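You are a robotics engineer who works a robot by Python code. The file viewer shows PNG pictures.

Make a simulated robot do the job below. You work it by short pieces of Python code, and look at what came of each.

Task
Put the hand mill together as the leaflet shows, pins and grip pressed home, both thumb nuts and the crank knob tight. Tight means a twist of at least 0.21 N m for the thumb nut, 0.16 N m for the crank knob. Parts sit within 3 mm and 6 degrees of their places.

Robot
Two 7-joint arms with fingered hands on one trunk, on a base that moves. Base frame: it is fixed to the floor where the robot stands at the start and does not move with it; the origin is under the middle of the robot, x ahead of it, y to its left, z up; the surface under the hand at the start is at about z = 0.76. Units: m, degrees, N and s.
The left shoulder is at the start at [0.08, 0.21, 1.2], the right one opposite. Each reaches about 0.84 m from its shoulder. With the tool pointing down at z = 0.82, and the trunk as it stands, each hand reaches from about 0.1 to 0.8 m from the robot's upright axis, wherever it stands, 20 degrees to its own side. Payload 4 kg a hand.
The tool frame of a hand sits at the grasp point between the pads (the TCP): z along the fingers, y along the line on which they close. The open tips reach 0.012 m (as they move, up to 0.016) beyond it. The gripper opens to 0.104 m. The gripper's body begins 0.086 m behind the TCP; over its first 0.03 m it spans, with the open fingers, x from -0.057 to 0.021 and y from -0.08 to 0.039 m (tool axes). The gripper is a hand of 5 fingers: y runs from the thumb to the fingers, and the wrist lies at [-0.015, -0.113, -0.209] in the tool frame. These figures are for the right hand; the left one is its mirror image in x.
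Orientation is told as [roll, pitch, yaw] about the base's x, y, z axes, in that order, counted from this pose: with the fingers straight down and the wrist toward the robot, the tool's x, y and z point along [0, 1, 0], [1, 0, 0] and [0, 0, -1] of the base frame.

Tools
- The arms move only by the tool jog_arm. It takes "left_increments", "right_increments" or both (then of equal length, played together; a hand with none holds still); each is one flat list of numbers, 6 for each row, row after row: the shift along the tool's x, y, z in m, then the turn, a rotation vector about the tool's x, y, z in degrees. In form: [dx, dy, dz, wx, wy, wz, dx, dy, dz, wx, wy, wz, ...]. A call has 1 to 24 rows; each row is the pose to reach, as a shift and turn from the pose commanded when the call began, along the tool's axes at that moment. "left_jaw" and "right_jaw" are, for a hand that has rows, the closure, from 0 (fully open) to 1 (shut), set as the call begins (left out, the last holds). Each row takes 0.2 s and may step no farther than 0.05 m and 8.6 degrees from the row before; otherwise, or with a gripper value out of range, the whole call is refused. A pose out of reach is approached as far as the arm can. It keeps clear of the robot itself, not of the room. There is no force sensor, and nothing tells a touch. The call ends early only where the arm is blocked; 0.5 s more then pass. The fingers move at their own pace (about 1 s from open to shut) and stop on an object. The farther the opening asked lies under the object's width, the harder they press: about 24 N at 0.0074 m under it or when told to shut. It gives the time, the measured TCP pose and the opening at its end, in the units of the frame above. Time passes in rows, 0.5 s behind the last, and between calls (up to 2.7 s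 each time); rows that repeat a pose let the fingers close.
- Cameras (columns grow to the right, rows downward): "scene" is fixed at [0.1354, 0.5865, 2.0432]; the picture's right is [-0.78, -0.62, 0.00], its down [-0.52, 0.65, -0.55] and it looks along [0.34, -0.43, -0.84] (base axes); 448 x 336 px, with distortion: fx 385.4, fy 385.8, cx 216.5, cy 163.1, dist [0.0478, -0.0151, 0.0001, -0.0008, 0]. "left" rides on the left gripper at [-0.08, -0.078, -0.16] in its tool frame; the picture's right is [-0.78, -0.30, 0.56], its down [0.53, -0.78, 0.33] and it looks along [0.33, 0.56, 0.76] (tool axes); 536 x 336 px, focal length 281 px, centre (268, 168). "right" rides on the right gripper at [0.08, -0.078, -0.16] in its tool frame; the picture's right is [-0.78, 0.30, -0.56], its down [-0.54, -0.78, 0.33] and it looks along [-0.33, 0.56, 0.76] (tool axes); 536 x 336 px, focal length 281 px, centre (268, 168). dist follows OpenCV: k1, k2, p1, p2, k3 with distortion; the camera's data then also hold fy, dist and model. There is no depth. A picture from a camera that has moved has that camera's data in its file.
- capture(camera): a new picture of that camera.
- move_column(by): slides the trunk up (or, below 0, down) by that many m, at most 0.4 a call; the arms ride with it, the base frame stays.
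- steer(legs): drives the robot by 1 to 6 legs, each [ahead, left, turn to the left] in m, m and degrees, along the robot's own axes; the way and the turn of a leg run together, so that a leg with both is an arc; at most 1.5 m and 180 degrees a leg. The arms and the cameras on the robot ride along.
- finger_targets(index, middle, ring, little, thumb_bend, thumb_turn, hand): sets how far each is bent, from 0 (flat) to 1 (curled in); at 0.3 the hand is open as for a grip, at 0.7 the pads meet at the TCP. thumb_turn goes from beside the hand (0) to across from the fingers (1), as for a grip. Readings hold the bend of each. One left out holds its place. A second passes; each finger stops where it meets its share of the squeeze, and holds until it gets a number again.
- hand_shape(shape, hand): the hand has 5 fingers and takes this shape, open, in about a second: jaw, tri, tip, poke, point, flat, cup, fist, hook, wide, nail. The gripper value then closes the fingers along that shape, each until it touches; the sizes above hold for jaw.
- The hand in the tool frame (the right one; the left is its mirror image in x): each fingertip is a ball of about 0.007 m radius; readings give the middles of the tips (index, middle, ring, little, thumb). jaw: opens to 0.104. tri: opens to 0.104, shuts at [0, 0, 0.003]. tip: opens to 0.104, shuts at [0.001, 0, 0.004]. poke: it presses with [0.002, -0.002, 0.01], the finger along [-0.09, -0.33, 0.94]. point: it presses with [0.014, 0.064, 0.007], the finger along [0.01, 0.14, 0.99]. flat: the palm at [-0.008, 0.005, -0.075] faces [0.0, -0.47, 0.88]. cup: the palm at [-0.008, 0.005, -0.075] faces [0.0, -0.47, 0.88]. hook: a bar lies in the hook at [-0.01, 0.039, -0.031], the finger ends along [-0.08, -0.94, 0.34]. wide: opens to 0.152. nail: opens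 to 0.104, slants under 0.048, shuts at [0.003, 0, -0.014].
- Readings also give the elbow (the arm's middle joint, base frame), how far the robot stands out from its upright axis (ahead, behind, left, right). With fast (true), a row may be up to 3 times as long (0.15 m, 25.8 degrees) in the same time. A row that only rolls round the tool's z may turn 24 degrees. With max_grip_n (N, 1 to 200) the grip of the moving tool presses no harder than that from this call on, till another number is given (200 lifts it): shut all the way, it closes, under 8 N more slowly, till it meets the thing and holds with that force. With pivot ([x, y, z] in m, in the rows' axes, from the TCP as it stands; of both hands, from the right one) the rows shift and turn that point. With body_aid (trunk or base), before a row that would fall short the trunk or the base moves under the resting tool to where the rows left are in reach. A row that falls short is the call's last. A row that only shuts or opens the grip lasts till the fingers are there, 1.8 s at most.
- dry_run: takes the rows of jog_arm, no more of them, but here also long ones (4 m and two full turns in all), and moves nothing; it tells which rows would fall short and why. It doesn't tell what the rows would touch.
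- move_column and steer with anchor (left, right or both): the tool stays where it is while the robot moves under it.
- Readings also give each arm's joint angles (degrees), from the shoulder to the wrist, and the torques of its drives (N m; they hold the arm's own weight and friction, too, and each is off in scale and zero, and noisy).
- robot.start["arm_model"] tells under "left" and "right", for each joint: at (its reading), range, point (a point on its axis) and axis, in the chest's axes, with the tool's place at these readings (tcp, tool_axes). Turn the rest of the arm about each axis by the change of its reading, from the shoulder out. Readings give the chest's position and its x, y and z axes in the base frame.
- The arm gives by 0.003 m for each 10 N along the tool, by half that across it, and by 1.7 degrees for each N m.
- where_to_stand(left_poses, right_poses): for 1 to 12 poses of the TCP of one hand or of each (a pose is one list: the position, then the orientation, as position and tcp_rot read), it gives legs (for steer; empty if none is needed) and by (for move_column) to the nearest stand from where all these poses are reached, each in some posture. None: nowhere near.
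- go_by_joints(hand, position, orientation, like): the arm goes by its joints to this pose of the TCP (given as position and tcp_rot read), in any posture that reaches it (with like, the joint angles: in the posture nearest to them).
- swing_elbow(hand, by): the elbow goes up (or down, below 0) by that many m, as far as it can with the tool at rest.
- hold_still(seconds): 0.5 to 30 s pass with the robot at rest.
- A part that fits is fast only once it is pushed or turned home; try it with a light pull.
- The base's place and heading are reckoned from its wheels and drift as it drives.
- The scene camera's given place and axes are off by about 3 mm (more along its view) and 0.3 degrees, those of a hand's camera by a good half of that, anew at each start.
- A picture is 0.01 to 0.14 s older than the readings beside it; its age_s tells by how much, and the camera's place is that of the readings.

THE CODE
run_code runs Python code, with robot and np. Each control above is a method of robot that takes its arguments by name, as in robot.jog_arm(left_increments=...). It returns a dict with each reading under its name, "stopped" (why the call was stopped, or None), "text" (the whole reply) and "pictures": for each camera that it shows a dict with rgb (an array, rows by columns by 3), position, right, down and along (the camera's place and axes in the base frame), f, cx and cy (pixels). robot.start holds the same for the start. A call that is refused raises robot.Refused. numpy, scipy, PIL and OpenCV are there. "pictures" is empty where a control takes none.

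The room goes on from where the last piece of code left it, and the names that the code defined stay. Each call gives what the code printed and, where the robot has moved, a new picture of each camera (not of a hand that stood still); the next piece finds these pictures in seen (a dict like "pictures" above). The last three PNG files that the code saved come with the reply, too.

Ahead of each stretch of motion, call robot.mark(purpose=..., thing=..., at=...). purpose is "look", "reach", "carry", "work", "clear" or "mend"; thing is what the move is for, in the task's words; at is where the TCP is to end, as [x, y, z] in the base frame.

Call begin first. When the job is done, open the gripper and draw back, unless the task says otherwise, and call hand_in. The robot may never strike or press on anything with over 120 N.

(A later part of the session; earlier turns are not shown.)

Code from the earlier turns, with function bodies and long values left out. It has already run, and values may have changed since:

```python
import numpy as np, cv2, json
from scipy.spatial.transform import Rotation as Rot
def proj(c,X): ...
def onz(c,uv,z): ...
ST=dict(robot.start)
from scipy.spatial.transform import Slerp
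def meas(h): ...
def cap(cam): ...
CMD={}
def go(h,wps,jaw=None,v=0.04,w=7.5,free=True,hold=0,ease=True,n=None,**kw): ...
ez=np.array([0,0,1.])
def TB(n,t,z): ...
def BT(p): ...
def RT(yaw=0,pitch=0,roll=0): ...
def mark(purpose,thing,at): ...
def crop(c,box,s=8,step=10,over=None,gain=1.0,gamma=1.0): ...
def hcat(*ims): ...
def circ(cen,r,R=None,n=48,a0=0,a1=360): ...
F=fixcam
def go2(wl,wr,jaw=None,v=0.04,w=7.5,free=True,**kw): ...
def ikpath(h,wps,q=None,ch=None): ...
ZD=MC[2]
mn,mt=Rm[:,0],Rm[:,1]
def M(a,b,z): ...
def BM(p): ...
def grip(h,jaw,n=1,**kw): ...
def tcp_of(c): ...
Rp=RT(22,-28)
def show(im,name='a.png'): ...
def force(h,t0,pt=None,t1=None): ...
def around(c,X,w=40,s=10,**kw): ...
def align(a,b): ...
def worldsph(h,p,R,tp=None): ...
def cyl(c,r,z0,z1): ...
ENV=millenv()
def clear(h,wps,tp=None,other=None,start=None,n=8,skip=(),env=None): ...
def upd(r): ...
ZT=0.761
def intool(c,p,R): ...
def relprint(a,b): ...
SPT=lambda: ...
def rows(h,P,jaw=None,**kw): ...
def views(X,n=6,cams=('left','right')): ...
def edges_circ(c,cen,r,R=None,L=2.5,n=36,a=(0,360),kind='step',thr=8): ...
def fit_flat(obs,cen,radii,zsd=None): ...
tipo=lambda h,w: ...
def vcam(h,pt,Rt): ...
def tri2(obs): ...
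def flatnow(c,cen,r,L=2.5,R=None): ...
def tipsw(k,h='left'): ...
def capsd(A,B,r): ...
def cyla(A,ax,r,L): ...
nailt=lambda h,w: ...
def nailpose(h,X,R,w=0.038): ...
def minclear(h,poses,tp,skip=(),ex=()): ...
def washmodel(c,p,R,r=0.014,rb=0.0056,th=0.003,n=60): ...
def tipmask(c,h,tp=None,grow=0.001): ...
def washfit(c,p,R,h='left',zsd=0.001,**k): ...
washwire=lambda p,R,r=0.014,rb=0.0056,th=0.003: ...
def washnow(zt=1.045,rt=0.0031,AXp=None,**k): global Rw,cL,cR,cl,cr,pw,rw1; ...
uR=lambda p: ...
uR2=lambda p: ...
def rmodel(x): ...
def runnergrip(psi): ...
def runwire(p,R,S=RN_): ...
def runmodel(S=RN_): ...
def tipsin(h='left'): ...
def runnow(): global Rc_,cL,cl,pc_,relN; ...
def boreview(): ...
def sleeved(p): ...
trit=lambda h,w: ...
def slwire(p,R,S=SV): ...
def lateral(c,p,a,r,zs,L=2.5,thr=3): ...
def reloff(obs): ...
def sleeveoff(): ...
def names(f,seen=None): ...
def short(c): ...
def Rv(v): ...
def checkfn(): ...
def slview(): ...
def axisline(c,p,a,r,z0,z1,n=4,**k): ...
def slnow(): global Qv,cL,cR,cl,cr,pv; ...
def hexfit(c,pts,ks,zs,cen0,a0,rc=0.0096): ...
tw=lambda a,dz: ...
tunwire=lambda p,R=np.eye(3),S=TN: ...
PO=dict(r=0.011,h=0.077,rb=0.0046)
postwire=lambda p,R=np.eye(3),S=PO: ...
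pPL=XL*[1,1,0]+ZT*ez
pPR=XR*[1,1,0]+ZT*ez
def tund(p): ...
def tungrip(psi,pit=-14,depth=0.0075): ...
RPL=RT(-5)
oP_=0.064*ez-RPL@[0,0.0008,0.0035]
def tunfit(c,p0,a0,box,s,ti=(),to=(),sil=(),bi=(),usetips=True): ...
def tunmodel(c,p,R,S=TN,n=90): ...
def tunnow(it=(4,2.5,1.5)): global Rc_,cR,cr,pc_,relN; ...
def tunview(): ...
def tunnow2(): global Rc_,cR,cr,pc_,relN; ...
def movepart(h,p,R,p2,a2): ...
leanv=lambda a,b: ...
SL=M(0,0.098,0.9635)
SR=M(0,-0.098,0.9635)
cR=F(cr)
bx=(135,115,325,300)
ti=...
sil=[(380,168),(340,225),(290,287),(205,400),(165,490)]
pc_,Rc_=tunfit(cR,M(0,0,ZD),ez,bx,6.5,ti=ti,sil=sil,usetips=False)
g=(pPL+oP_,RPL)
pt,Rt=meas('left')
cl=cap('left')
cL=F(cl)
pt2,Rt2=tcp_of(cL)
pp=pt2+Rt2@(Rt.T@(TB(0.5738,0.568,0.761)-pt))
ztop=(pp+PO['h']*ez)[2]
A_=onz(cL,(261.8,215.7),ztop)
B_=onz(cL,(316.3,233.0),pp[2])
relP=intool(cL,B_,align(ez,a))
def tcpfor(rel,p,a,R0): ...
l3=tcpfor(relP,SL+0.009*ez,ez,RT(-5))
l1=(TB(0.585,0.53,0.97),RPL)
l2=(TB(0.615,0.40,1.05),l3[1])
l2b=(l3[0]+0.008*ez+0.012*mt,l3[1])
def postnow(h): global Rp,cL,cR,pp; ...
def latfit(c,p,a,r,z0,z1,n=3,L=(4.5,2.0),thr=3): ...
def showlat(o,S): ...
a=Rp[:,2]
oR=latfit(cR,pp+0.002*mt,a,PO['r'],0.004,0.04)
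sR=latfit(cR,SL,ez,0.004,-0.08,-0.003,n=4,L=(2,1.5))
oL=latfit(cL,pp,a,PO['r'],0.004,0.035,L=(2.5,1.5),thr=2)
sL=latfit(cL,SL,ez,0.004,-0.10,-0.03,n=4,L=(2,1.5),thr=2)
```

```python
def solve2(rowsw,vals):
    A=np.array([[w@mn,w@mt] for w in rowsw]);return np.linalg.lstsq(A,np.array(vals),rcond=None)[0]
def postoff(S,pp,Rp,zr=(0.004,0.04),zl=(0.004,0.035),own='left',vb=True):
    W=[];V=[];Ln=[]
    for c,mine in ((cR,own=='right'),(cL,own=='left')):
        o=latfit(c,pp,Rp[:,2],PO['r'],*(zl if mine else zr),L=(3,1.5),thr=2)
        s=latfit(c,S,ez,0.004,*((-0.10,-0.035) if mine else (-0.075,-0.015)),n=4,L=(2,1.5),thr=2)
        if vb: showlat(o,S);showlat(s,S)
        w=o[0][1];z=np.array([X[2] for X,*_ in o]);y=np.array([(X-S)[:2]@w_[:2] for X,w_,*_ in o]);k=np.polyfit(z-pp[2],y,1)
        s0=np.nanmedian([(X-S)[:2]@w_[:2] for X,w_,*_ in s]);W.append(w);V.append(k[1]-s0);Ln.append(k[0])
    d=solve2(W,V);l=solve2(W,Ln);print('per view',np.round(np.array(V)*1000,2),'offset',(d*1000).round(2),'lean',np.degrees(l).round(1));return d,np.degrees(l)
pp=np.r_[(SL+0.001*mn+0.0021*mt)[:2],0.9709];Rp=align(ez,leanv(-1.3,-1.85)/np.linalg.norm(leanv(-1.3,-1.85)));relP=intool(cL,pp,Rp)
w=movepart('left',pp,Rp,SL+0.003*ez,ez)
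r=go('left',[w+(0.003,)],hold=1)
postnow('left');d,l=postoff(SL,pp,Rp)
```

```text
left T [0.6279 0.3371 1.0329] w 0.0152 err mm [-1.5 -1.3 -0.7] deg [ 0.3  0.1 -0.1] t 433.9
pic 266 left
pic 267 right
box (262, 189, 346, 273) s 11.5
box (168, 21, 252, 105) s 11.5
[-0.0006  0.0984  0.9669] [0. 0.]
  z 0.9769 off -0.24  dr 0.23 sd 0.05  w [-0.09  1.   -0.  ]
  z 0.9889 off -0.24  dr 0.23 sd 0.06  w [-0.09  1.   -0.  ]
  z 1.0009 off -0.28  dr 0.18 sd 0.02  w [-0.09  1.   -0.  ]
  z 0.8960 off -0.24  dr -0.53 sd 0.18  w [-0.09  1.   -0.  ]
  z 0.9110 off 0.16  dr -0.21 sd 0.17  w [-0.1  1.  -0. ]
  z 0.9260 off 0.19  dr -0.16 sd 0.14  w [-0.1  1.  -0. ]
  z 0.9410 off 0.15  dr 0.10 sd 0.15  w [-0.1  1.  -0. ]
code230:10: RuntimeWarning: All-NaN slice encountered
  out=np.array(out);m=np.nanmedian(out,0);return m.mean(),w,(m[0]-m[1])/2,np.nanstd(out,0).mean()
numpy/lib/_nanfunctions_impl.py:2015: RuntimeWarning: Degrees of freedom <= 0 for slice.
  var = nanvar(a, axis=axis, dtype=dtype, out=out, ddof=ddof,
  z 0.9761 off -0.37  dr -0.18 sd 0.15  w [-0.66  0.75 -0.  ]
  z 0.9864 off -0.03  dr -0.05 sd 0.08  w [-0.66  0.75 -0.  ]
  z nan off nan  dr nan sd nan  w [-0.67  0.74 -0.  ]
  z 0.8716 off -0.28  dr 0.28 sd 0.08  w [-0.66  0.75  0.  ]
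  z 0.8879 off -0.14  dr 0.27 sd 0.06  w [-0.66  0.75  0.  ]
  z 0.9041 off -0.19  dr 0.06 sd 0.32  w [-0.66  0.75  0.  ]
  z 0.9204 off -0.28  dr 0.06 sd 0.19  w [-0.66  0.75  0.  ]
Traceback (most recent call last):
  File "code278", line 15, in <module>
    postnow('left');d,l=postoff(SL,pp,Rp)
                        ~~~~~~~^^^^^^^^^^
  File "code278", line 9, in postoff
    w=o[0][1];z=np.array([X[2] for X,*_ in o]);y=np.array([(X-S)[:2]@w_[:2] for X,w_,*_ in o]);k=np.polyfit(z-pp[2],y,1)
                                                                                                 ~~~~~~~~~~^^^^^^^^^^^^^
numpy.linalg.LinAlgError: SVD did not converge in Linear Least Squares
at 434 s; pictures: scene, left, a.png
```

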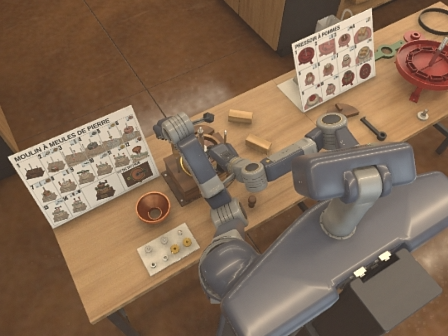

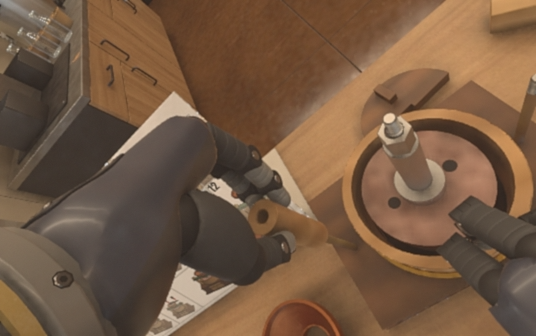

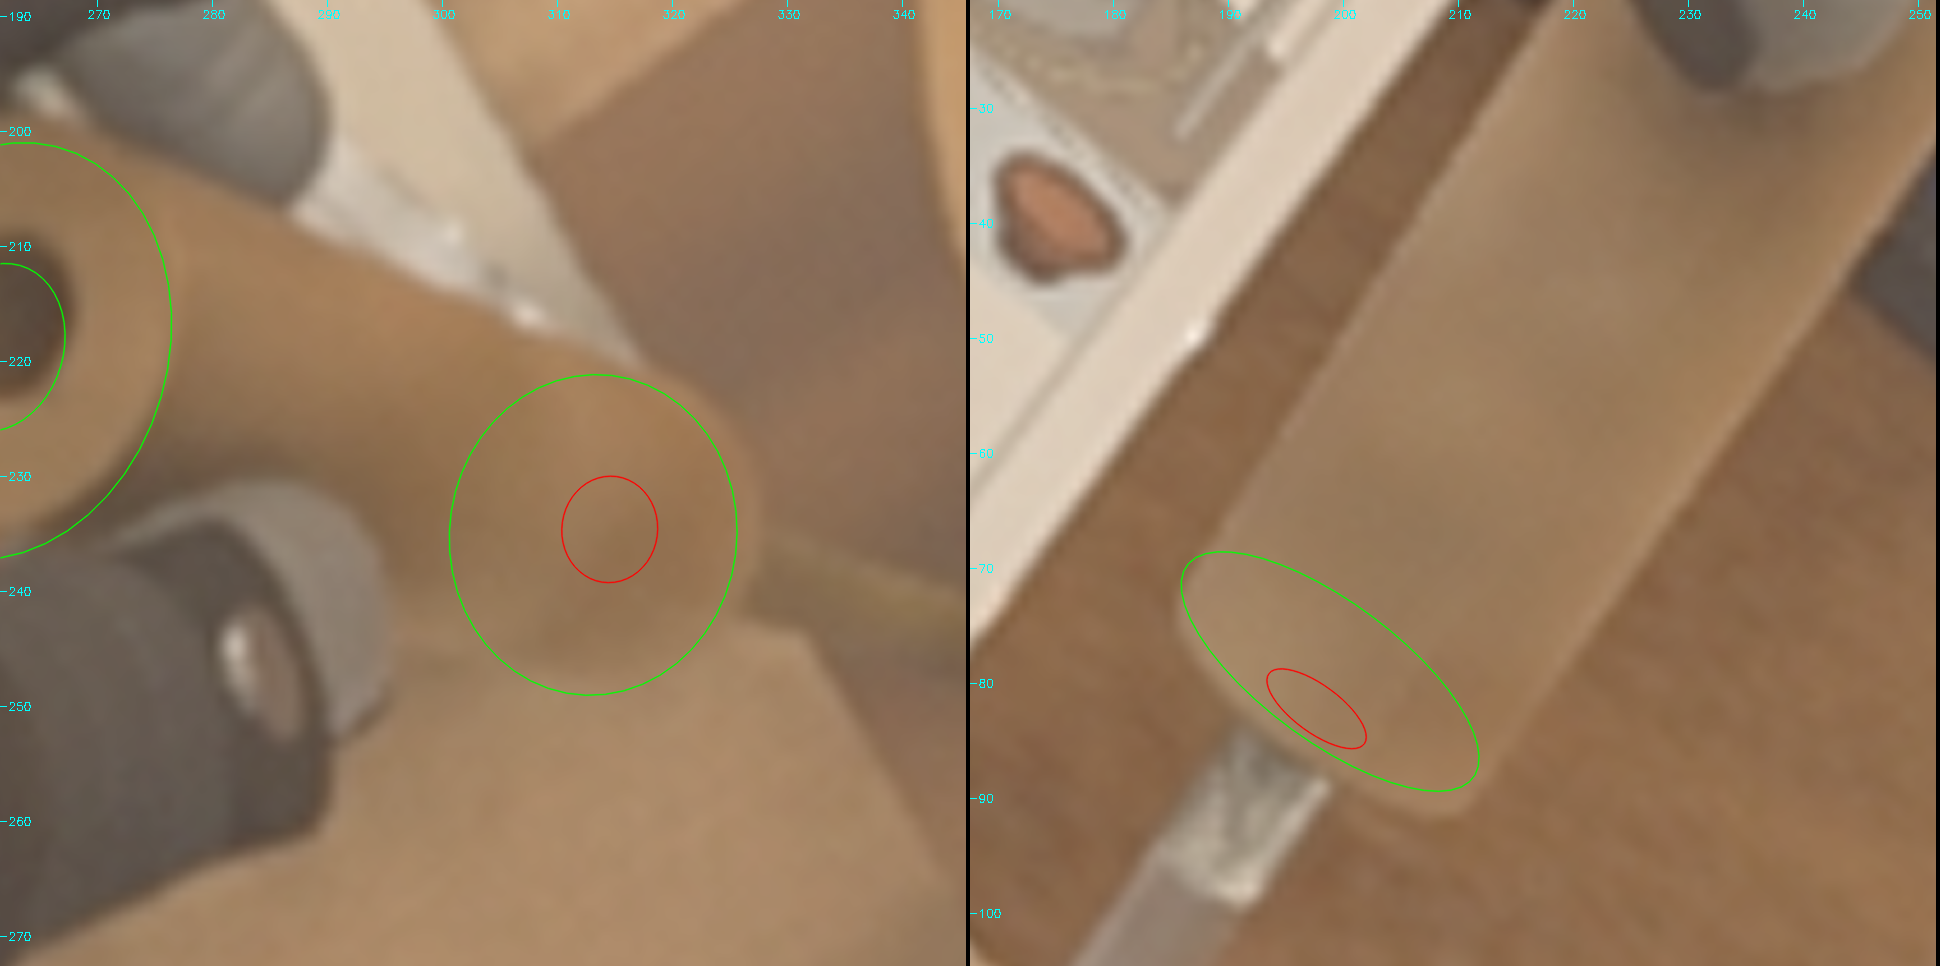

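```python
T0=ST['left_joint torques'];p,R=CMD['left']
r=go('left',[(p+0.0003*mn+0.0003*mt-0.010*ez,R,0.003)],hold=0)
print(force('left',T0));postnow('left');print(np.array(ST['left_fingertips']))
```

```text
left T [0.6293 0.3395 1.0231] w 0.0152 err mm [-0.3  0.8 -0.5] deg [ 0.3  0.1 -0.1] t 435.2
(array([ 0.6, -0.2, -1.3]), array([ 0.5,  0.5,  0.1, -0.3,  0.1, -0. , -0.1]))
pic 268 left
pic 269 right
box (258, 186, 342, 270) s 11.5
box (168, 21, 252, 105) s 11.5
[-0.0001  0.1003  0.9573] [-0.  0.]
[[-0.0095  0.012   0.0041]
 [ 0.0091  0.0132  0.0035]
 [ 0.0254 -0.0035 -0.0649]
 [ 0.0373 -0.0058 -0.071 ]
 [ 0.0005 -0.0181  0.0036]]
at 435 s; pictures: scene, left, a.png
```

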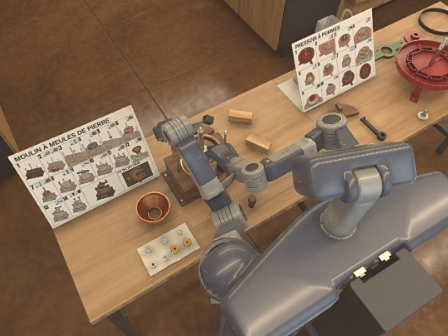

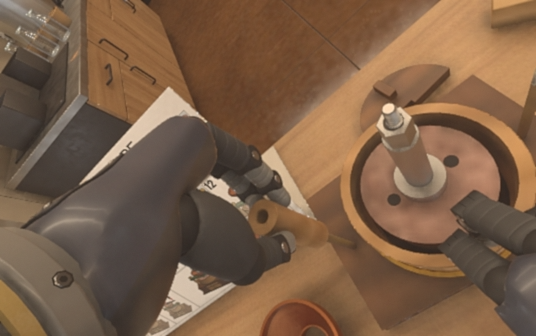

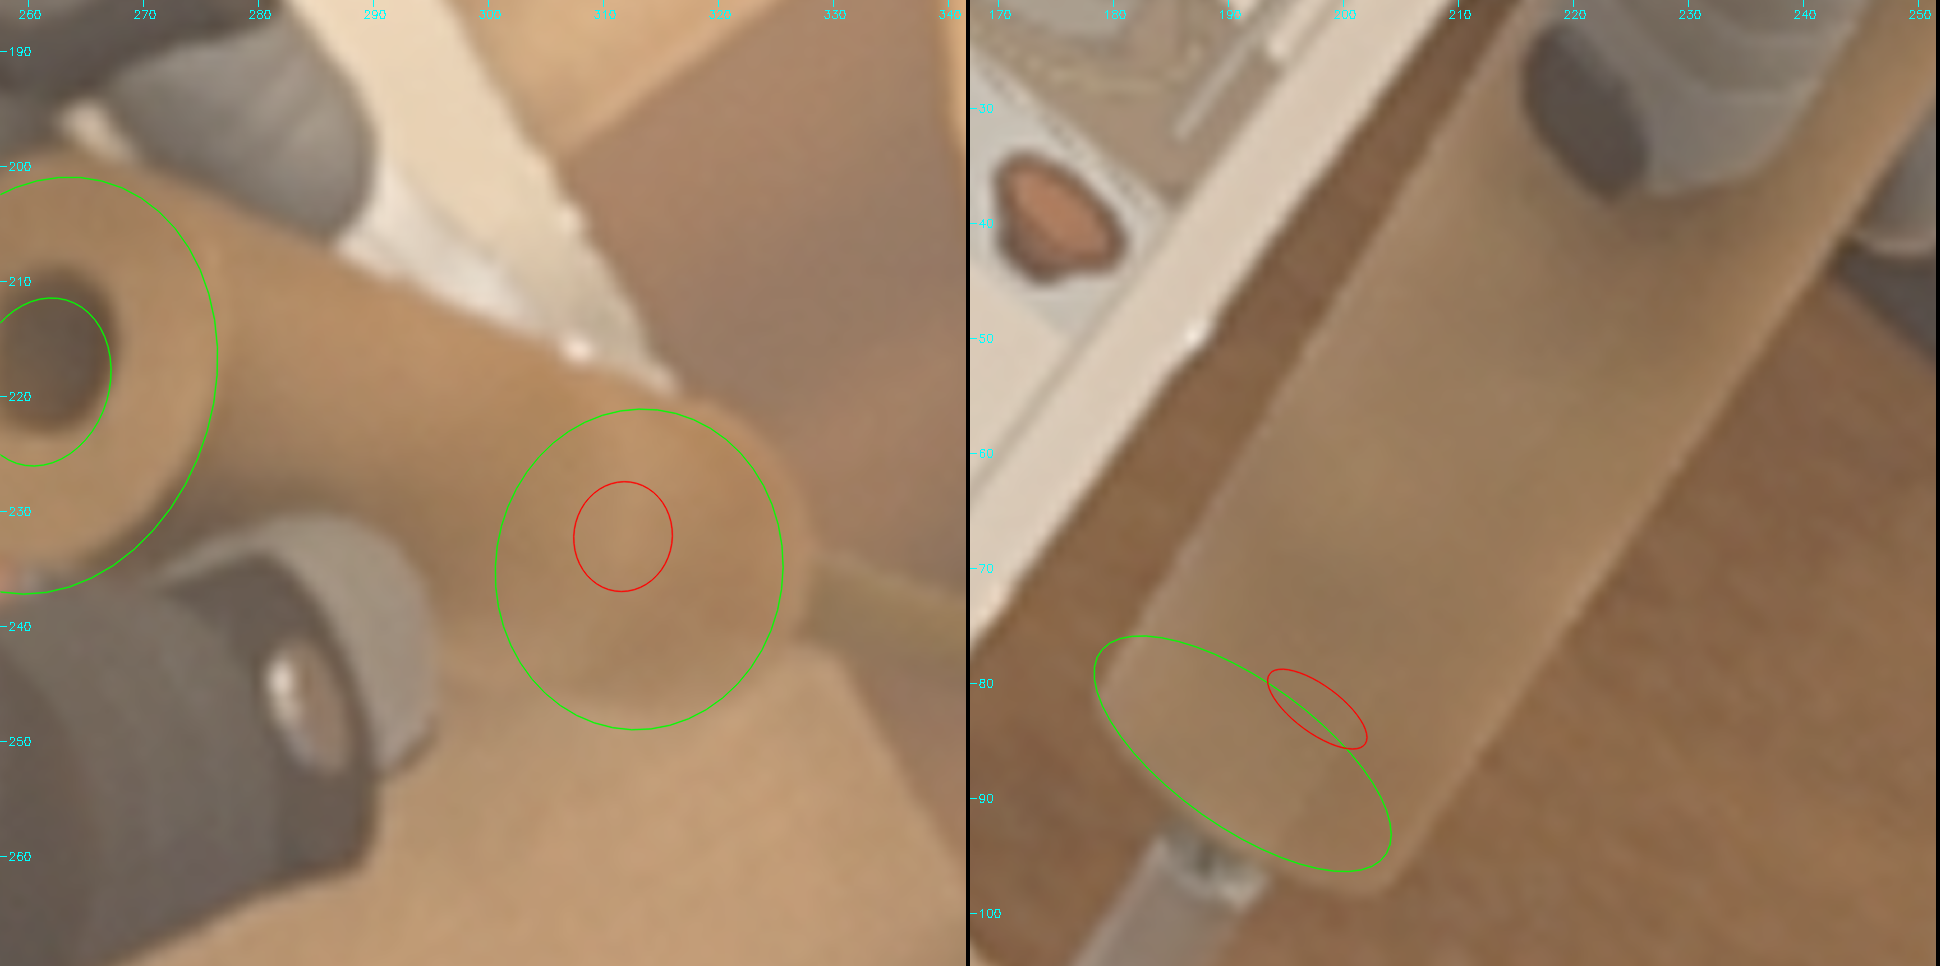

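```python
p,R=CMD['left'];pr_,Rr_=CMD['right']
RPR=RT(5);gR=(pPR+np.array([0,0,0.0675]),RPR)
r1=(pr_+0.02*ez-0.03*mn-0.03*mt,pr_*0+0) if 0 else (pr_+0.02*ez-0.03*mn-0.035*mt,RT(5,-22));r2=(TB(0.482,0.135,0.92),RT(5,-4));r3=(gR[0]+0.03*ez,RPR)
lw=(p-0.0008*mt-0.016*ez,R)
clear('right',[r1,r2,r3,gR],tp=trit('right',0.045),other=lw);ikpath('right',[r1,r2,r3,gR])
mark('carry','left post',M(0,0.098,0.92))
r=go2([lw+(0.002,)],[r1+(0.025,),r2+(0.03,),r3+(0.015,)],jaw={'right':0.567})
print(force('left',T0));cL=F(cap('left'));cR=F(cap('right'));pt,Rt=tcp_of(cL);pp,Rp=pt+Rt@relP[0],Rt@relP[1];print(BM(pp),np.array(ST['left_fingertips']))
show(hcat(around(cL,pp+0.04*ez,w=55,s=8.5,over=postwire(pp,Rp),gamma=0.7),around(cR,pPR+0.05*ez,w=50,s=9.4,over=postwire(pPR),gamma=0.7)),'a.png')
```

```text
right {'postR': (10, np.float64(3.62), 51), 'base': (15, np.float64(4.0), 23), 'grip': (27, np.float64(4.0), 51)}
right [0.5136 0.2095 0.972 ] [ 27.  66. -98. 118.   6. -89.  84.] err 0.0 0.0 elbow [ 0.36 -0.12  1.09]
right [0.482 0.135 0.92 ] [  45.   68. -101.  120.   26.  -80.   74.] err 0.0 0.0 elbow [ 0.3  -0.19  1.1 ]
right [0.4813 0.1193 0.8585] [  52.   55. -104.  113.   20.  -75.   64.] err 0.0 0.0 elbow [ 0.26 -0.18  1.04]
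right [0.4813 0.1193 0.8285] [  56.   45. -105.  110.   13.  -72.   57.] err 0.0 0.0 elbow [ 0.22 -0.17  1.  ]
left T [0.6296 0.3389 1.0061] w 0.0154 err mm [ 0.1  1.  -1.2] deg [ 0.2  0.1 -0.1] t 438.4
right T [0.482  0.1187 0.8577] w 0.0429 err mm [ 0.8 -0.6 -0.8] deg [ 0.  -0.2 -0. ] t 438.4
(array([-1.7,  0.6,  1.3]), array([ 0.4,  0.2, -0.4, -0.3,  0. , -0. , -0. ]))
pic 270 left
pic 271 right
[0.0003 0.0991 0.9398] [[-0.0084  0.012   0.004 ]
 [ 0.0091  0.0129  0.0037]
 [ 0.0254 -0.0035 -0.0649]
 [ 0.0373 -0.0058 -0.071 ]
 [ 0.0005 -0.0181  0.0036]]
box (234, 172, 344, 282) s 8.5
box (180, 181, 280, 281) s 9.4
at 438 s; pictures: scene, right, left, a.png
```

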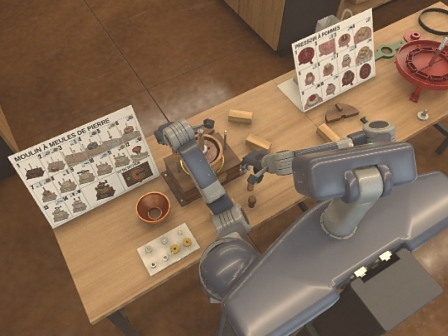

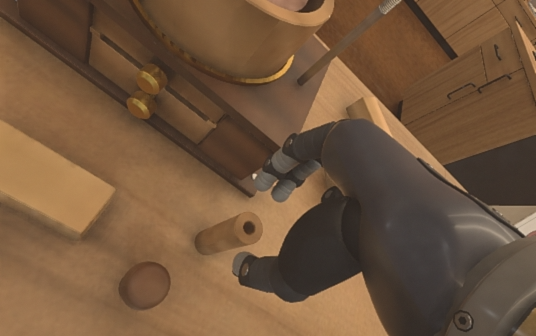

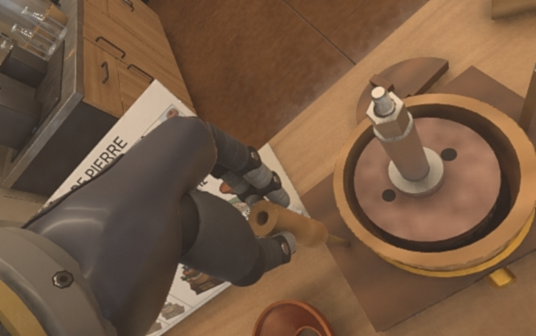

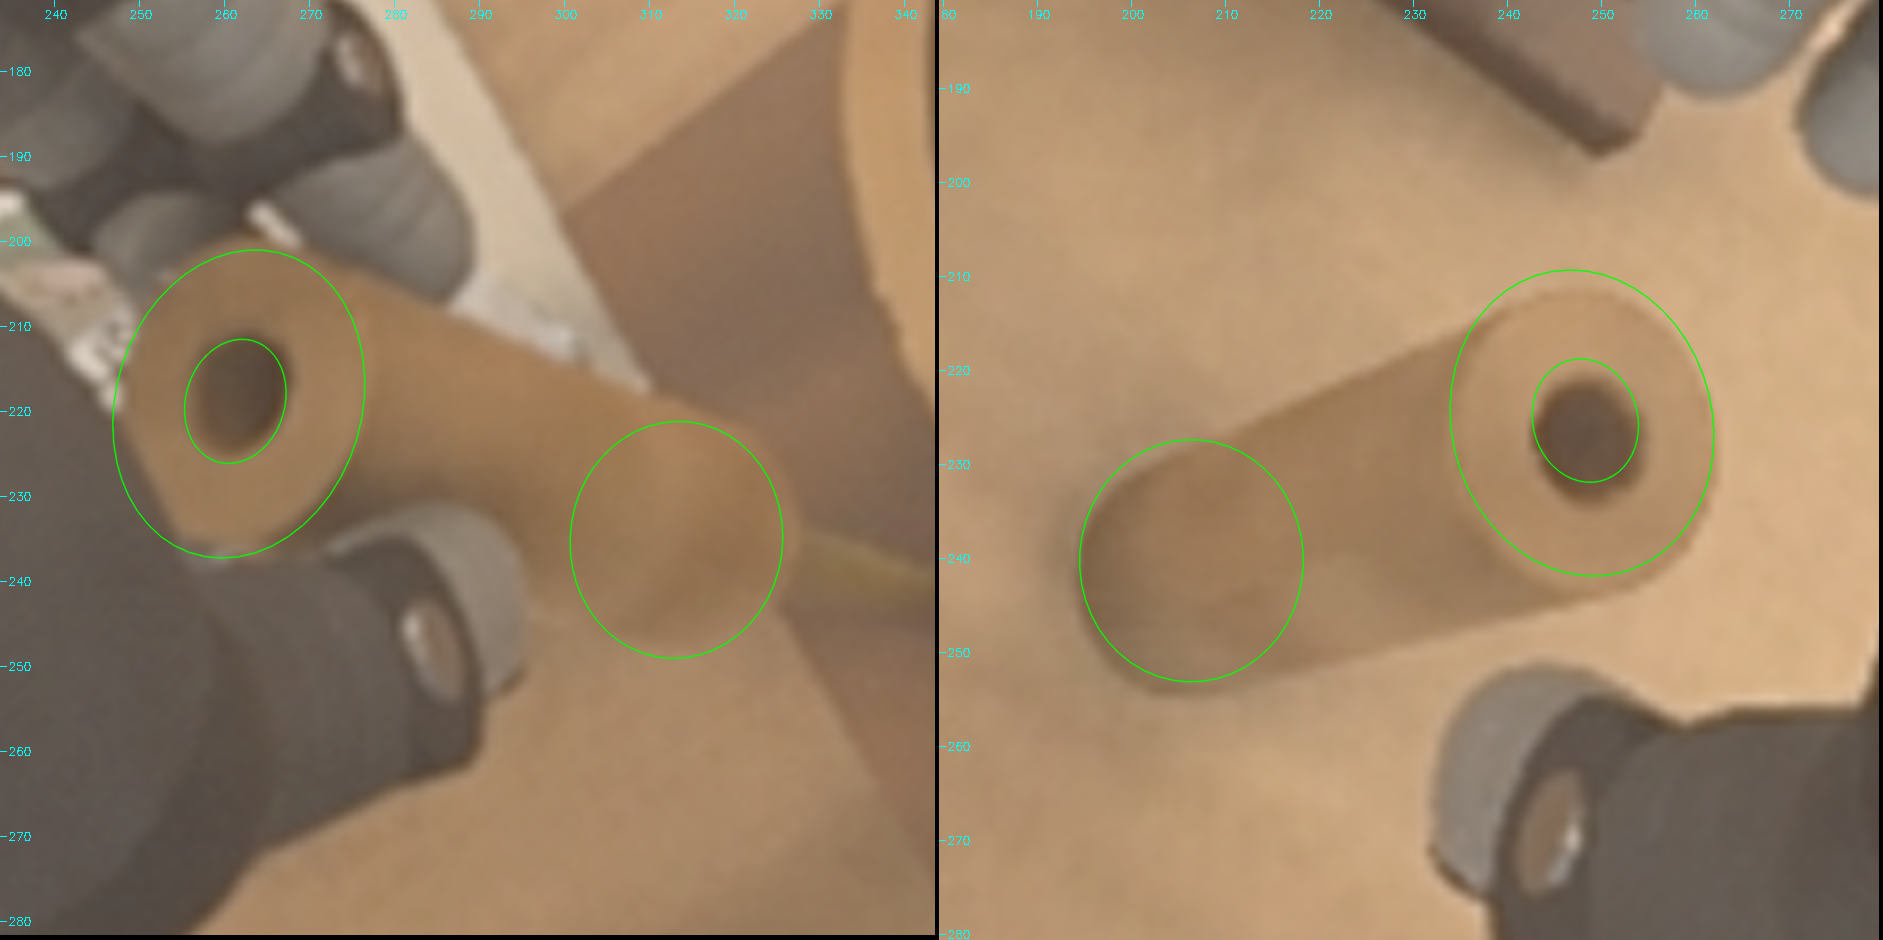

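```python
X=onz(cR,(248.5,227.7),0.839);print(BT(X));pPR=np.r_[X[:2],ZT];gR=(pPR+np.array([0,0,0.0665])+0.0005*mn,RPR)
p,R=CMD['left'];lw=(p-0.0006*mt-0.0835*ez,R)
clear('left',[lw],tp=np.array(ST['left_fingertips']),skip=('postL','studL'),other=gR)
clear('left',[lw],start=lw,tp=trit('left',0.036),skip=('postL','studL'),other=gR,n=1)
mark('carry','left post',lw[0])
r=go2([lw+(0.012,)],[gR+(0.006,)])
print(force('left',T0));cL=F(cap('left'));cR=F(cap('right'));pt,Rt=tcp_of(cL);pp,Rp=pt+Rt@relP[0],Rt@relP[1];print(BM(pp),np.array(ST['left_fingertips']))
show(hcat(around(cL,pp+0.04*ez,w=55,s=8.5,over=postwire(M(0,0.098,ZD)),gamma=0.7),around(cR,pPR+0.05*ez,w=50,s=9.4,over=postwire(pPR),gamma=0.7)),'a.png')
```

```text
[0.4797 0.1183 0.839 ]
left {'tun': (8, np.float64(1.0), 19), 'leaflet': (23, np.float64(0.75), 36), 'runner': (28, np.float64(1.0), 19)}
left {'tun': (9, np.float64(1.0), 19), 'leaflet': (24, np.float64(1.0), 36), 'runner': (30, np.float64(1.0), 19)}
left T [0.6302 0.3359 0.9218] w 0.0153 err mm [ 0.6 -1.4 -1.9] deg [ 0.2  0.1 -0.1] t 440.4
right T [0.4798 0.1167 0.8272] w 0.0429 err mm [-0.4 -1.6 -0.3] deg [-0.1 -0.2 -0. ] t 440.4
(array([-1.3,  0.8,  1.3]), array([ 0.7,  2.1, -0.3, -1.1, -0. , -0.1, -0.1]))
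pic 272 left
pic 273 right
[0.0004 0.0976 0.8563] [[-0.0084  0.012   0.004 ]
 [ 0.0091  0.0129  0.0037]
 [ 0.0254 -0.0035 -0.0649]
 [ 0.0373 -0.0058 -0.071 ]
 [ 0.0005 -0.0181  0.0036]]
box (234, 172, 344, 282) s 8.5
box (199, 173, 299, 273) s 9.4
at 440 s; pictures: scene, right, left, a.png
```

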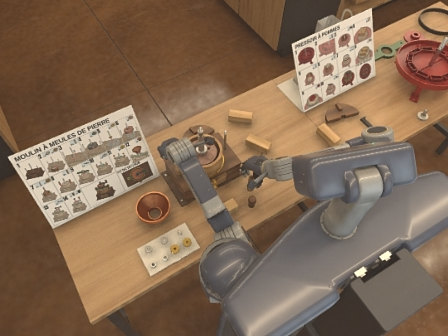

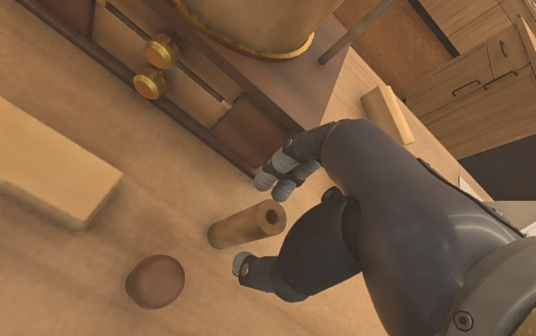

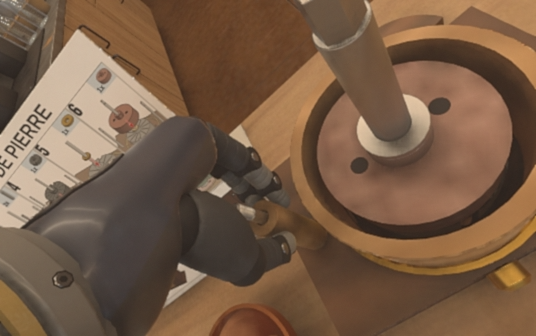

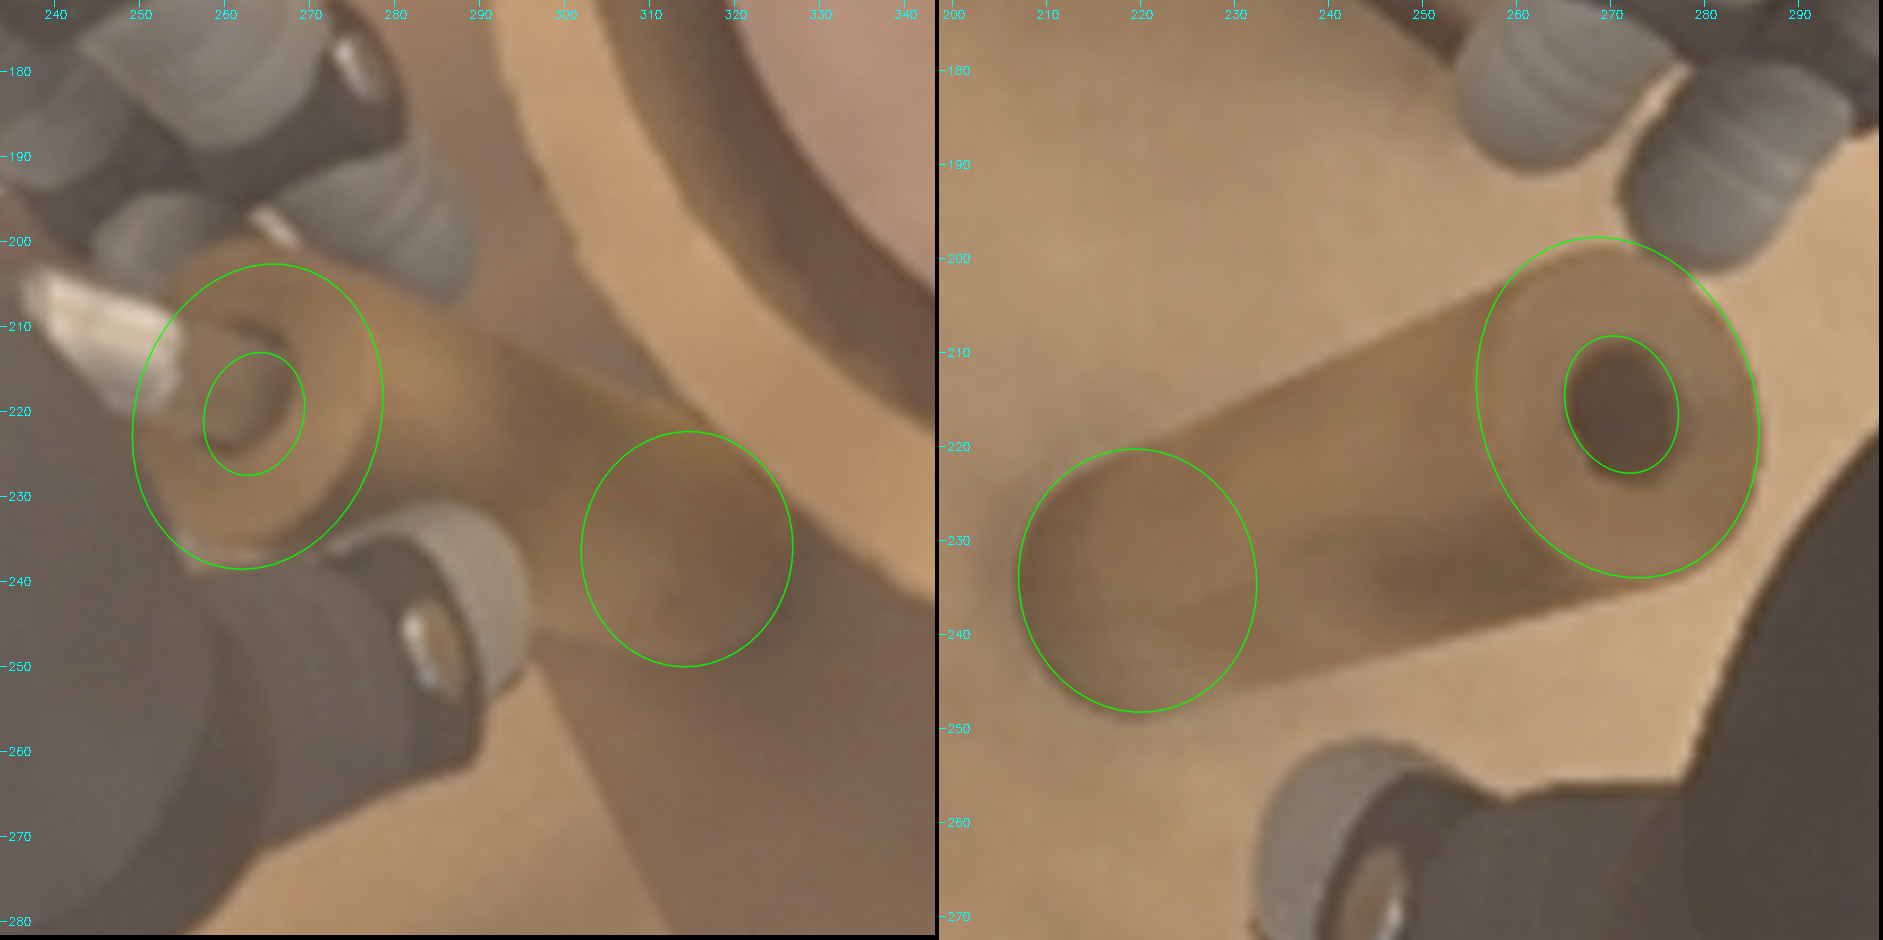

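```python
def both_jaw(jl,jr,n=3,**kw):
    r=upd(robot.jog_arm(left_increments=[0.]*6*n,right_increments=[0.]*6*n,left_jaw=float(jl),right_jaw=float(jr),**kw))
    for h in ('left','right'): print(h,'w',ST[h+'_width'],np.array(ST[h+'_fingertips'])[[0,1,4]].round(4).tolist())
    return r
def clear2(wl,wr,tl=None,tr=None,n=10,skip=()):
    """hand-to-hand and hand-to-room clearance, both lists paced alike (same number of waypoints)"""
    P=[(CMD['left'],CMD['right'])]+[(a[:2],b[:2]) for a,b in zip(wl,wr)];best=(9,0)
    for i in range(len(P)-1):
        sl=[Slerp([0,1],Rot.from_matrix([P[i][k][1],P[i+1][k][1]])) for k in (0,1)]
        for u in np.linspace(0,1,n+1):
            S=[worldsph(h,P[i][k][0]*(1-u)+P[i+1][k][0]*u,sl[k](u).as_matrix(),tp) for k,(h,tp) in enumerate((('left',tl),('right',tr)))]
            d=(np.linalg.norm(S[0][:,None,:3]-S[1][None,:,:3],axis=2)-S[0][:,None,3]-S[1][None,:,3]).min()
            if d<best[0]: best=(d,round(i+u,2))
    print('hands',round(best[0]*1000),best[1])
    far=(np.array([0,0,5.]),np.eye(3));clear('left',wl,tp=tl,other=far,skip=skip);clear('right',wr,tp=tr,other=far,skip=skip)
ENV['postL']=cyl(M(0,0.098,0),0.012,ZD,ZD+0.078)
mark('reach','right post',CMD['right'][0])
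both_jaw(0.62,1.0,3,max_grip_n=14)
pt,Rt=meas('right');relP=(Rt.T@(pPR-pt),Rt.T@np.eye(3))
p,R=CMD['left'];pr_,Rr_=CMD['right']
wl=[(p+0.058*ez,R)];wr=[(pr_+0.06*ez,Rr_)]
clear2(wl,wr,trit('left',0.04),trit('right',0.015),skip=('postR',))
mark('carry','right post',M(0,-0.098,1.04))
r=go2([wl[0]+(0.015,)],[wr[0]+(0.015,)])
cR=F(cap('right'));cL=F(cap('left'));pt,Rt=tcp_of(cR);pp,Rp=pt+Rt@relP[0],Rt@relP[1]
show(hcat(around(cL,M(0,0.098,0.91),w=55,s=8.5,over=postwire(M(0,0.098,ZD)),gamma=0.7),around(cR,pp+0.04*ez,w=50,s=9.4,over=postwire(pp,Rp),gamma=0.7)),'a.png');print(np.array(ST['right_fingertips']))
```

```text
left w 0.0387 [[-0.0087, 0.0272, 0.0044], [0.0074, 0.0268, 0.0046], [-0.0008, -0.028, 0.0034]]
right w 0.0144 [[0.0096, 0.0153, 0.0039], [-0.009, 0.0162, 0.0036], [0.0002, -0.0141, 0.0028]]
hands 152 1.0
left {'postL': (5, np.float64(0.12), 51), 'tun': (12, np.float64(0.12), 19), 'studL': (13, np.float64(0.12), 33), 'leaflet': (24, np.float64(0.12), 36)}
right {'base': (26, np.float64(0.12), 23)}
left T [0.6308 0.3375 0.9795] w 0.0387 err mm [ 1.1  0.4 -2.1] deg [ 0.2  0.1 -0.1] t 444.2
right T [0.479  0.1178 0.8864] w 0.0151 err mm [-1.2 -0.2 -0.8] deg [-0.  -0.2  0. ] t 444.2
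pic 274 right
pic 275 left
box (260, 181, 370, 291) s 8.5
box (192, 175, 292, 275) s 9.4
[[ 0.0096  0.0153  0.0039]
 [-0.0099  0.016   0.0038]
 [-0.0254 -0.0049 -0.0665]
 [-0.0374 -0.0061 -0.0699]
 [ 0.0002 -0.0141  0.0028]]
at 444 s; pictures: scene, right, left, a.png
```

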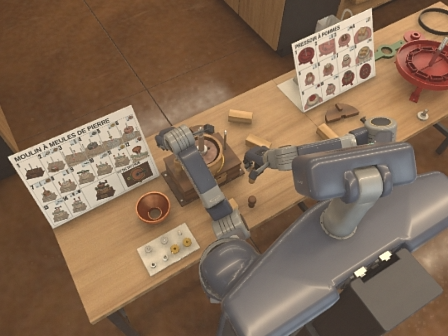

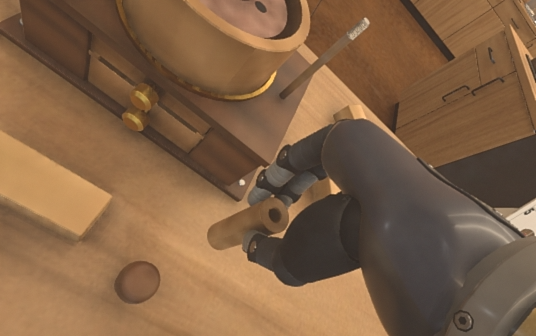

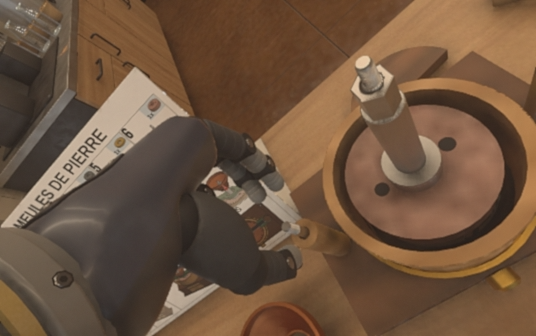

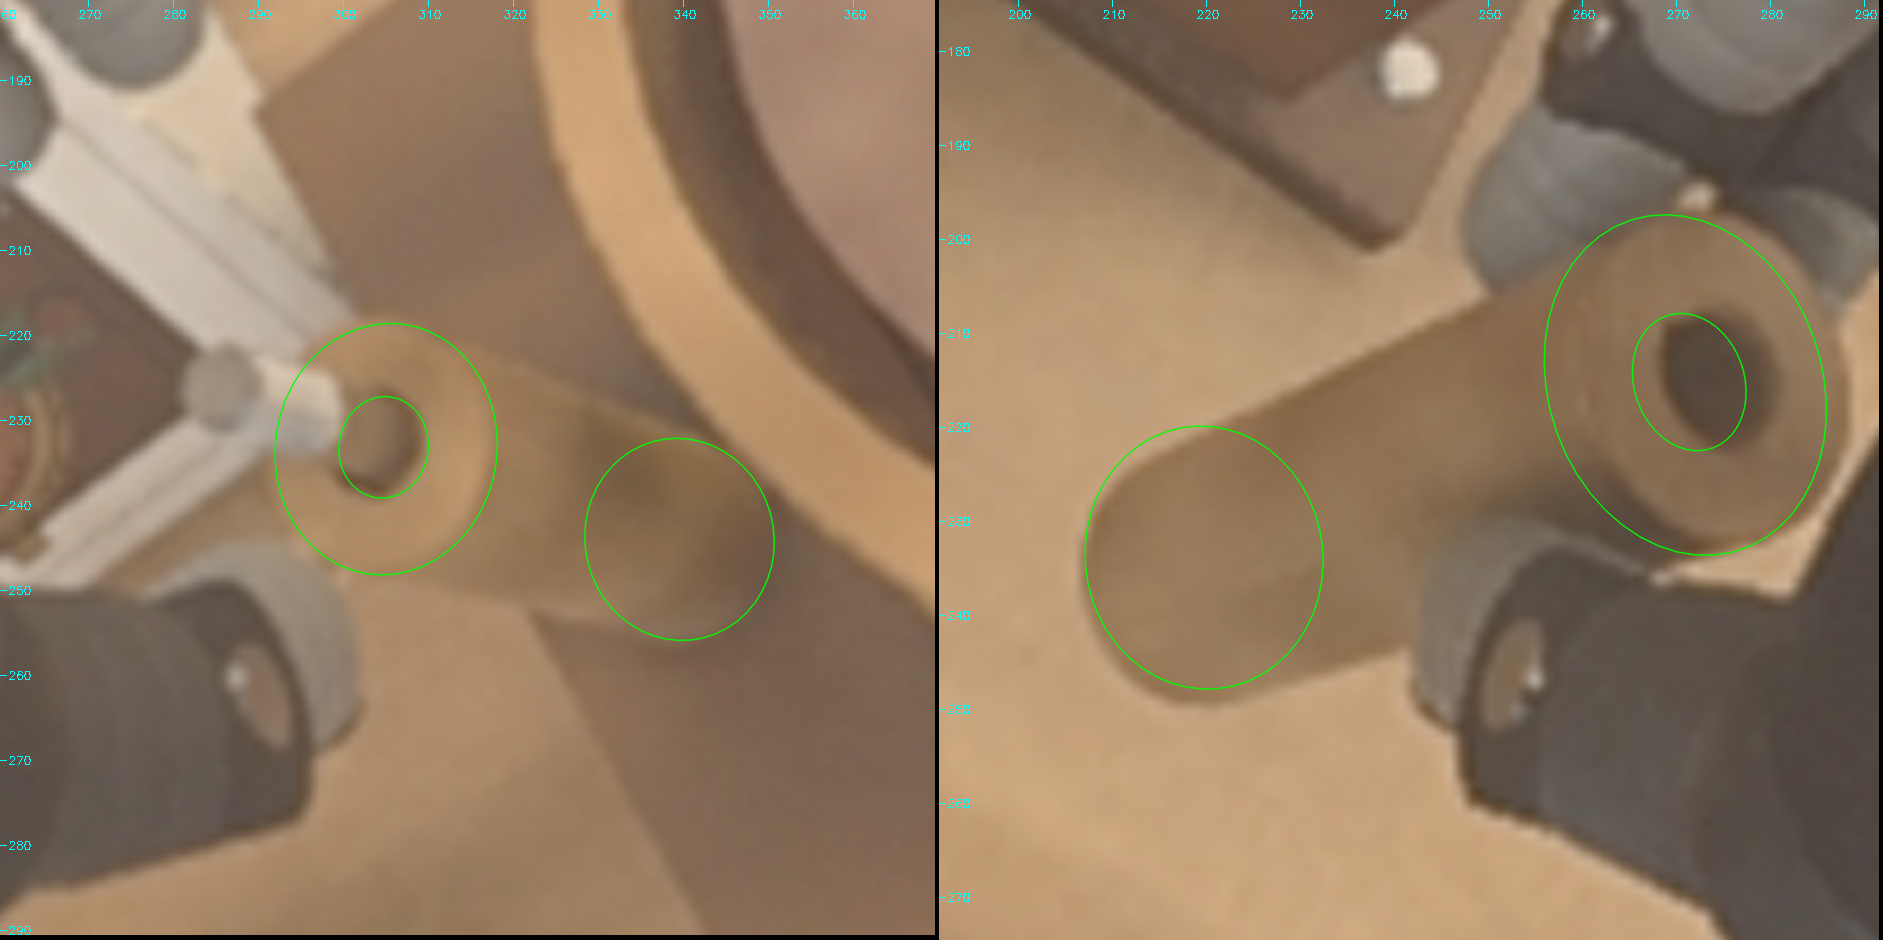

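```python
A_=onz(cR,(274.3,214.8),pp[2]+0.078);B_=onz(cR,(218.8,235.8),pp[2]);a=(A_-B_)/np.linalg.norm(A_-B_);print(np.degrees(BT(a))[:2])
relP=intool(cR,B_,align(ez,a));print(relP[0])
r3=tcpfor(relP,SR+0.007*ez,ez,RT(5));r1=(TB(0.50,0.12,0.985),RT(5));r2=(r3[0]+0.012*ez-0.02*mn,r3[1])
obsL=(M(-0.10,0.0,0.955),RT(-5,-27))
l1=(M(-0.03,0.095,0.995),RT(-5,-5));l2=(M(-0.095,0.04,0.975),RT(-5,-22))
clear2([l1,l2,obsL],[r1,r2,r3],trit('left',0.04),trit('right',0.015),skip=('postR',))
ikpath('left',[l1,l2,obsL]);ikpath('right',[r1,r2,r3,(r3[0]-0.117*ez,r3[1])])
c=vcam('left',*obsL);print(BM(c['position']),proj(c,np.array([SR,SR+0.04*ez,M(0,-0.098,ZD)])))
```

```text
[ 2.6488 -1.4643]
[ 0.0019 -0.0024  0.0663]
hands 16 1.4
left {'studL': (18, np.float64(0.5), 27)}
right {}
left [0.5976 0.3353 0.995 ] [-38.  42.  33. 100. -20. -91. -10.] err 0.0 0.0 elbow [0.26 0.32 0.98]
left [0.5332 0.2796 0.975 ] [-51.  15.  24. 117. -24. -73.  14.] err 0.0 0.0 elbow [0.15 0.39 0.92]
left [0.5287 0.2395 0.955 ] [-53.  10.  16. 113. -34. -65.  29.] err 0.0 0.0 elbow [0.14 0.41 0.91]
right [0.5   0.12  0.985] [ 44.  80. -88. 117.  48. -82.  69.] err 0.0 0.0 elbow [ 0.32 -0.2   1.16]
right [0.6089 0.1425 1.0488] [ 31.  89. -81.  94.  55. -79.  58.] err 0.0 0.0 elbow [ 0.37 -0.15  1.2 ]
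right [0.6289 0.1428 1.0368] [ 29.  87. -81.  89.  54. -77.  55.] err 0.0 0.0 elbow [ 0.37 -0.14  1.19]
right [0.6289 0.1428 0.9198] [ 30.  71. -88.  87.  37. -68.  57.] err 0.0 0.0 elbow [ 0.36 -0.14  1.11]
[-0.2493 -0.0656  1.0621] [[341.0679  81.7785]
 [315.8913  44.4815]
 [395.5567 162.4991]]
at 444 s; pictures: none, as the robot has not moved
```

```python
def seg(h,wps,ns):
    P=[CMD[h]]+[w[:2] for w in wps];out=[]
    for i,n in enumerate(ns):
        sl=Slerp([0,1],Rot.from_matrix([P[i][1],P[i+1][1]]))
        for u in np.linspace(0,1,n+1)[1:]: out.append((P[i][0]*(1-u)+P[i+1][0]*u,sl(u).as_matrix()))
    return out
def rows2(PL,PR,jl=None,jr=None,**kw):
    r=None
    for k in range(0,len(PL),24):
        a={}
        for h,P,j in (('left',PL[k:k+24],jl),('right',PR[k:k+24],jr)):
            p0,R0=CMD[h];inc=[]
            for p,R in P: inc+=list(R0.T@(p-p0))+list(np.degrees(Rot.from_matrix(R0.T@R).as_rotvec()))
            a[h+'_increments']=[float(x) for x in inc]
            if j is not None and k==0: a[h+'_jaw']=float(j)
        r=upd(robot.jog_arm(**a,**kw));CMD['left']=PL[k:k+24][-1];CMD['right']=PR[k:k+24][-1]
        if r['stopped']: break
    for h in ('left','right'):
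        p,R=meas(h);print(h,'T',BT(p).round(4),'w',ST[h+'_width'],'err',(BT(p-CMD[h][0])*1000).round(1),'deg',np.degrees(Rot.from_matrix(R@CMD[h][1].T).magnitude()).round(1),'stopped',r['stopped'],'t',ST['t'])
    return r
def go2s(wl,wr,ns,jl=None,jr=None,**kw): return rows2(seg('left',wl,ns),seg('right',wr,ns),jl,jr,**kw)
l1=(M(-0.015,0.10,0.995),RT(-5,-3));l2=(M(-0.075,0.085,0.985),RT(-5,-18));l2b=(M(-0.10,0.02,0.965),RT(-5,-26))
r2b=(r3[0]+0.004*ez-0.003*mn,r3[1])
wl=[l1,l2,l2b,obsL,obsL];wr=[r1,r2,r2b,r3,r3]
clear2(wl,wr,trit('left',0.04),trit('right',0.015),skip=('postR',))
r=go2s(wl,wr,[4,4,3,2,1])
postnow('right')
def postoff(S,pp,Rp,zr=(0.004,0.04),zl=(0.004,0.03),own='left',vb=True):
    W=[];V=[];Ln=[]
    for c,mine in ((cR,own=='right'),(cL,own=='left')):
        o=latfit(c,pp,Rp[:,2],PO['r'],*(zl if mine else zr),L=(4,1.5),thr=2)
        s=latfit(c,S,ez,0.004,*((-0.10,-0.035) if mine else (-0.075,-0.015)),n=4,L=(2,1.5),thr=2)
        o=[x for x in o if np.isfinite(x[0]).all()];s=[x for x in s if np.isfinite(x[0]).all()]
        if vb: showlat(o,S);showlat(s,S)
        w=o[0][1];z=np.array([X[2] for X,*_ in o]);y=np.array([(X-S)[:2]@w_[:2] for X,w_,*_ in o]);k=np.polyfit(z-pp[2],y,1)
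        s0=np.nanmedian([(X-S)[:2]@w_[:2] for X,w_,*_ in s]);W.append(w);V.append(k[1]-s0);Ln.append(k[0])
    d=solve2(W,V);l=solve2(W,Ln);print('per view',np.round(np.array(V)*1000,2),'offset',(d*1000).round(2),'lean',np.degrees(l).round(1));return d,np.degrees(l)
d,l=postoff(SR,pp,Rp,own='right')
```

```text
hands 28 1.5
left {'studL': (21, np.float64(0.12), 51)}
right {}
left T [0.5285 0.2399 0.9526] w 0.0387 err [-0.2  0.3 -2.4] deg 0.4 stopped None t 447.5
right T [0.6303 0.1431 1.0377] w 0.0139 err [1.4 0.3 0.9] deg 0.2 stopped None t 447.5
pic 276 left
pic 277 right
box (282, 19, 366, 103) s 11.5
box (183, 192, 267, 276) s 11.5
[ 0.001  -0.098   0.9715] [ 0.2 -0. ]
  z 0.9798 off 1.00  dr -0.47 sd 0.04  w [ 0.64  0.77 -0.  ]
  z 0.9885 off 1.00  dr -0.41 sd 0.06  w [ 0.64  0.77 -0.  ]
  z 0.9971 off 0.82  dr -0.39 sd 0.02  w [ 0.64  0.77 -0.  ]
  z 0.8716 off 0.40  dr -0.14 sd 0.07  w [ 0.65  0.76 -0.  ]
  z 0.8879 off 0.53  dr -0.36 sd 0.23  w [ 0.65  0.76 -0.  ]
  z 0.9041 off 0.47  dr -0.32 sd 0.17  w [ 0.65  0.76 -0.  ]
  z 0.9204 off 0.24  dr -0.12 sd 0.18  w [ 0.65  0.76 -0.  ]
  z 0.9815 off -1.71  dr 0.05 sd 0.18  w [ 0.14  0.99 -0.  ]
  z 0.9935 off -1.38  dr 0.15 sd 0.08  w [ 0.13  0.99 -0.  ]
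  z 1.0055 off -1.28  dr 0.05 sd 0.15  w [ 0.13  0.99 -0.  ]
  z 0.8960 off -0.30  dr -0.23 sd 0.08  w [ 0.13  0.99 -0.  ]
  z 0.9110 off -0.35  dr -0.23 sd 0.07  w [ 0.13  0.99 -0.  ]
  z 0.9260 off -0.51  dr -0.03 sd 0.07  w [ 0.13  0.99 -0.  ]
  z 0.9410 off -0.52  dr 0.00 sd 0.07  w [ 0.13  0.99 -0.  ]
per view [ 0.68 -1.42] offset [ 3.3  -1.89] lean [-2.6  1.4]
at 447 s; pictures: scene, right, left, a.png
```

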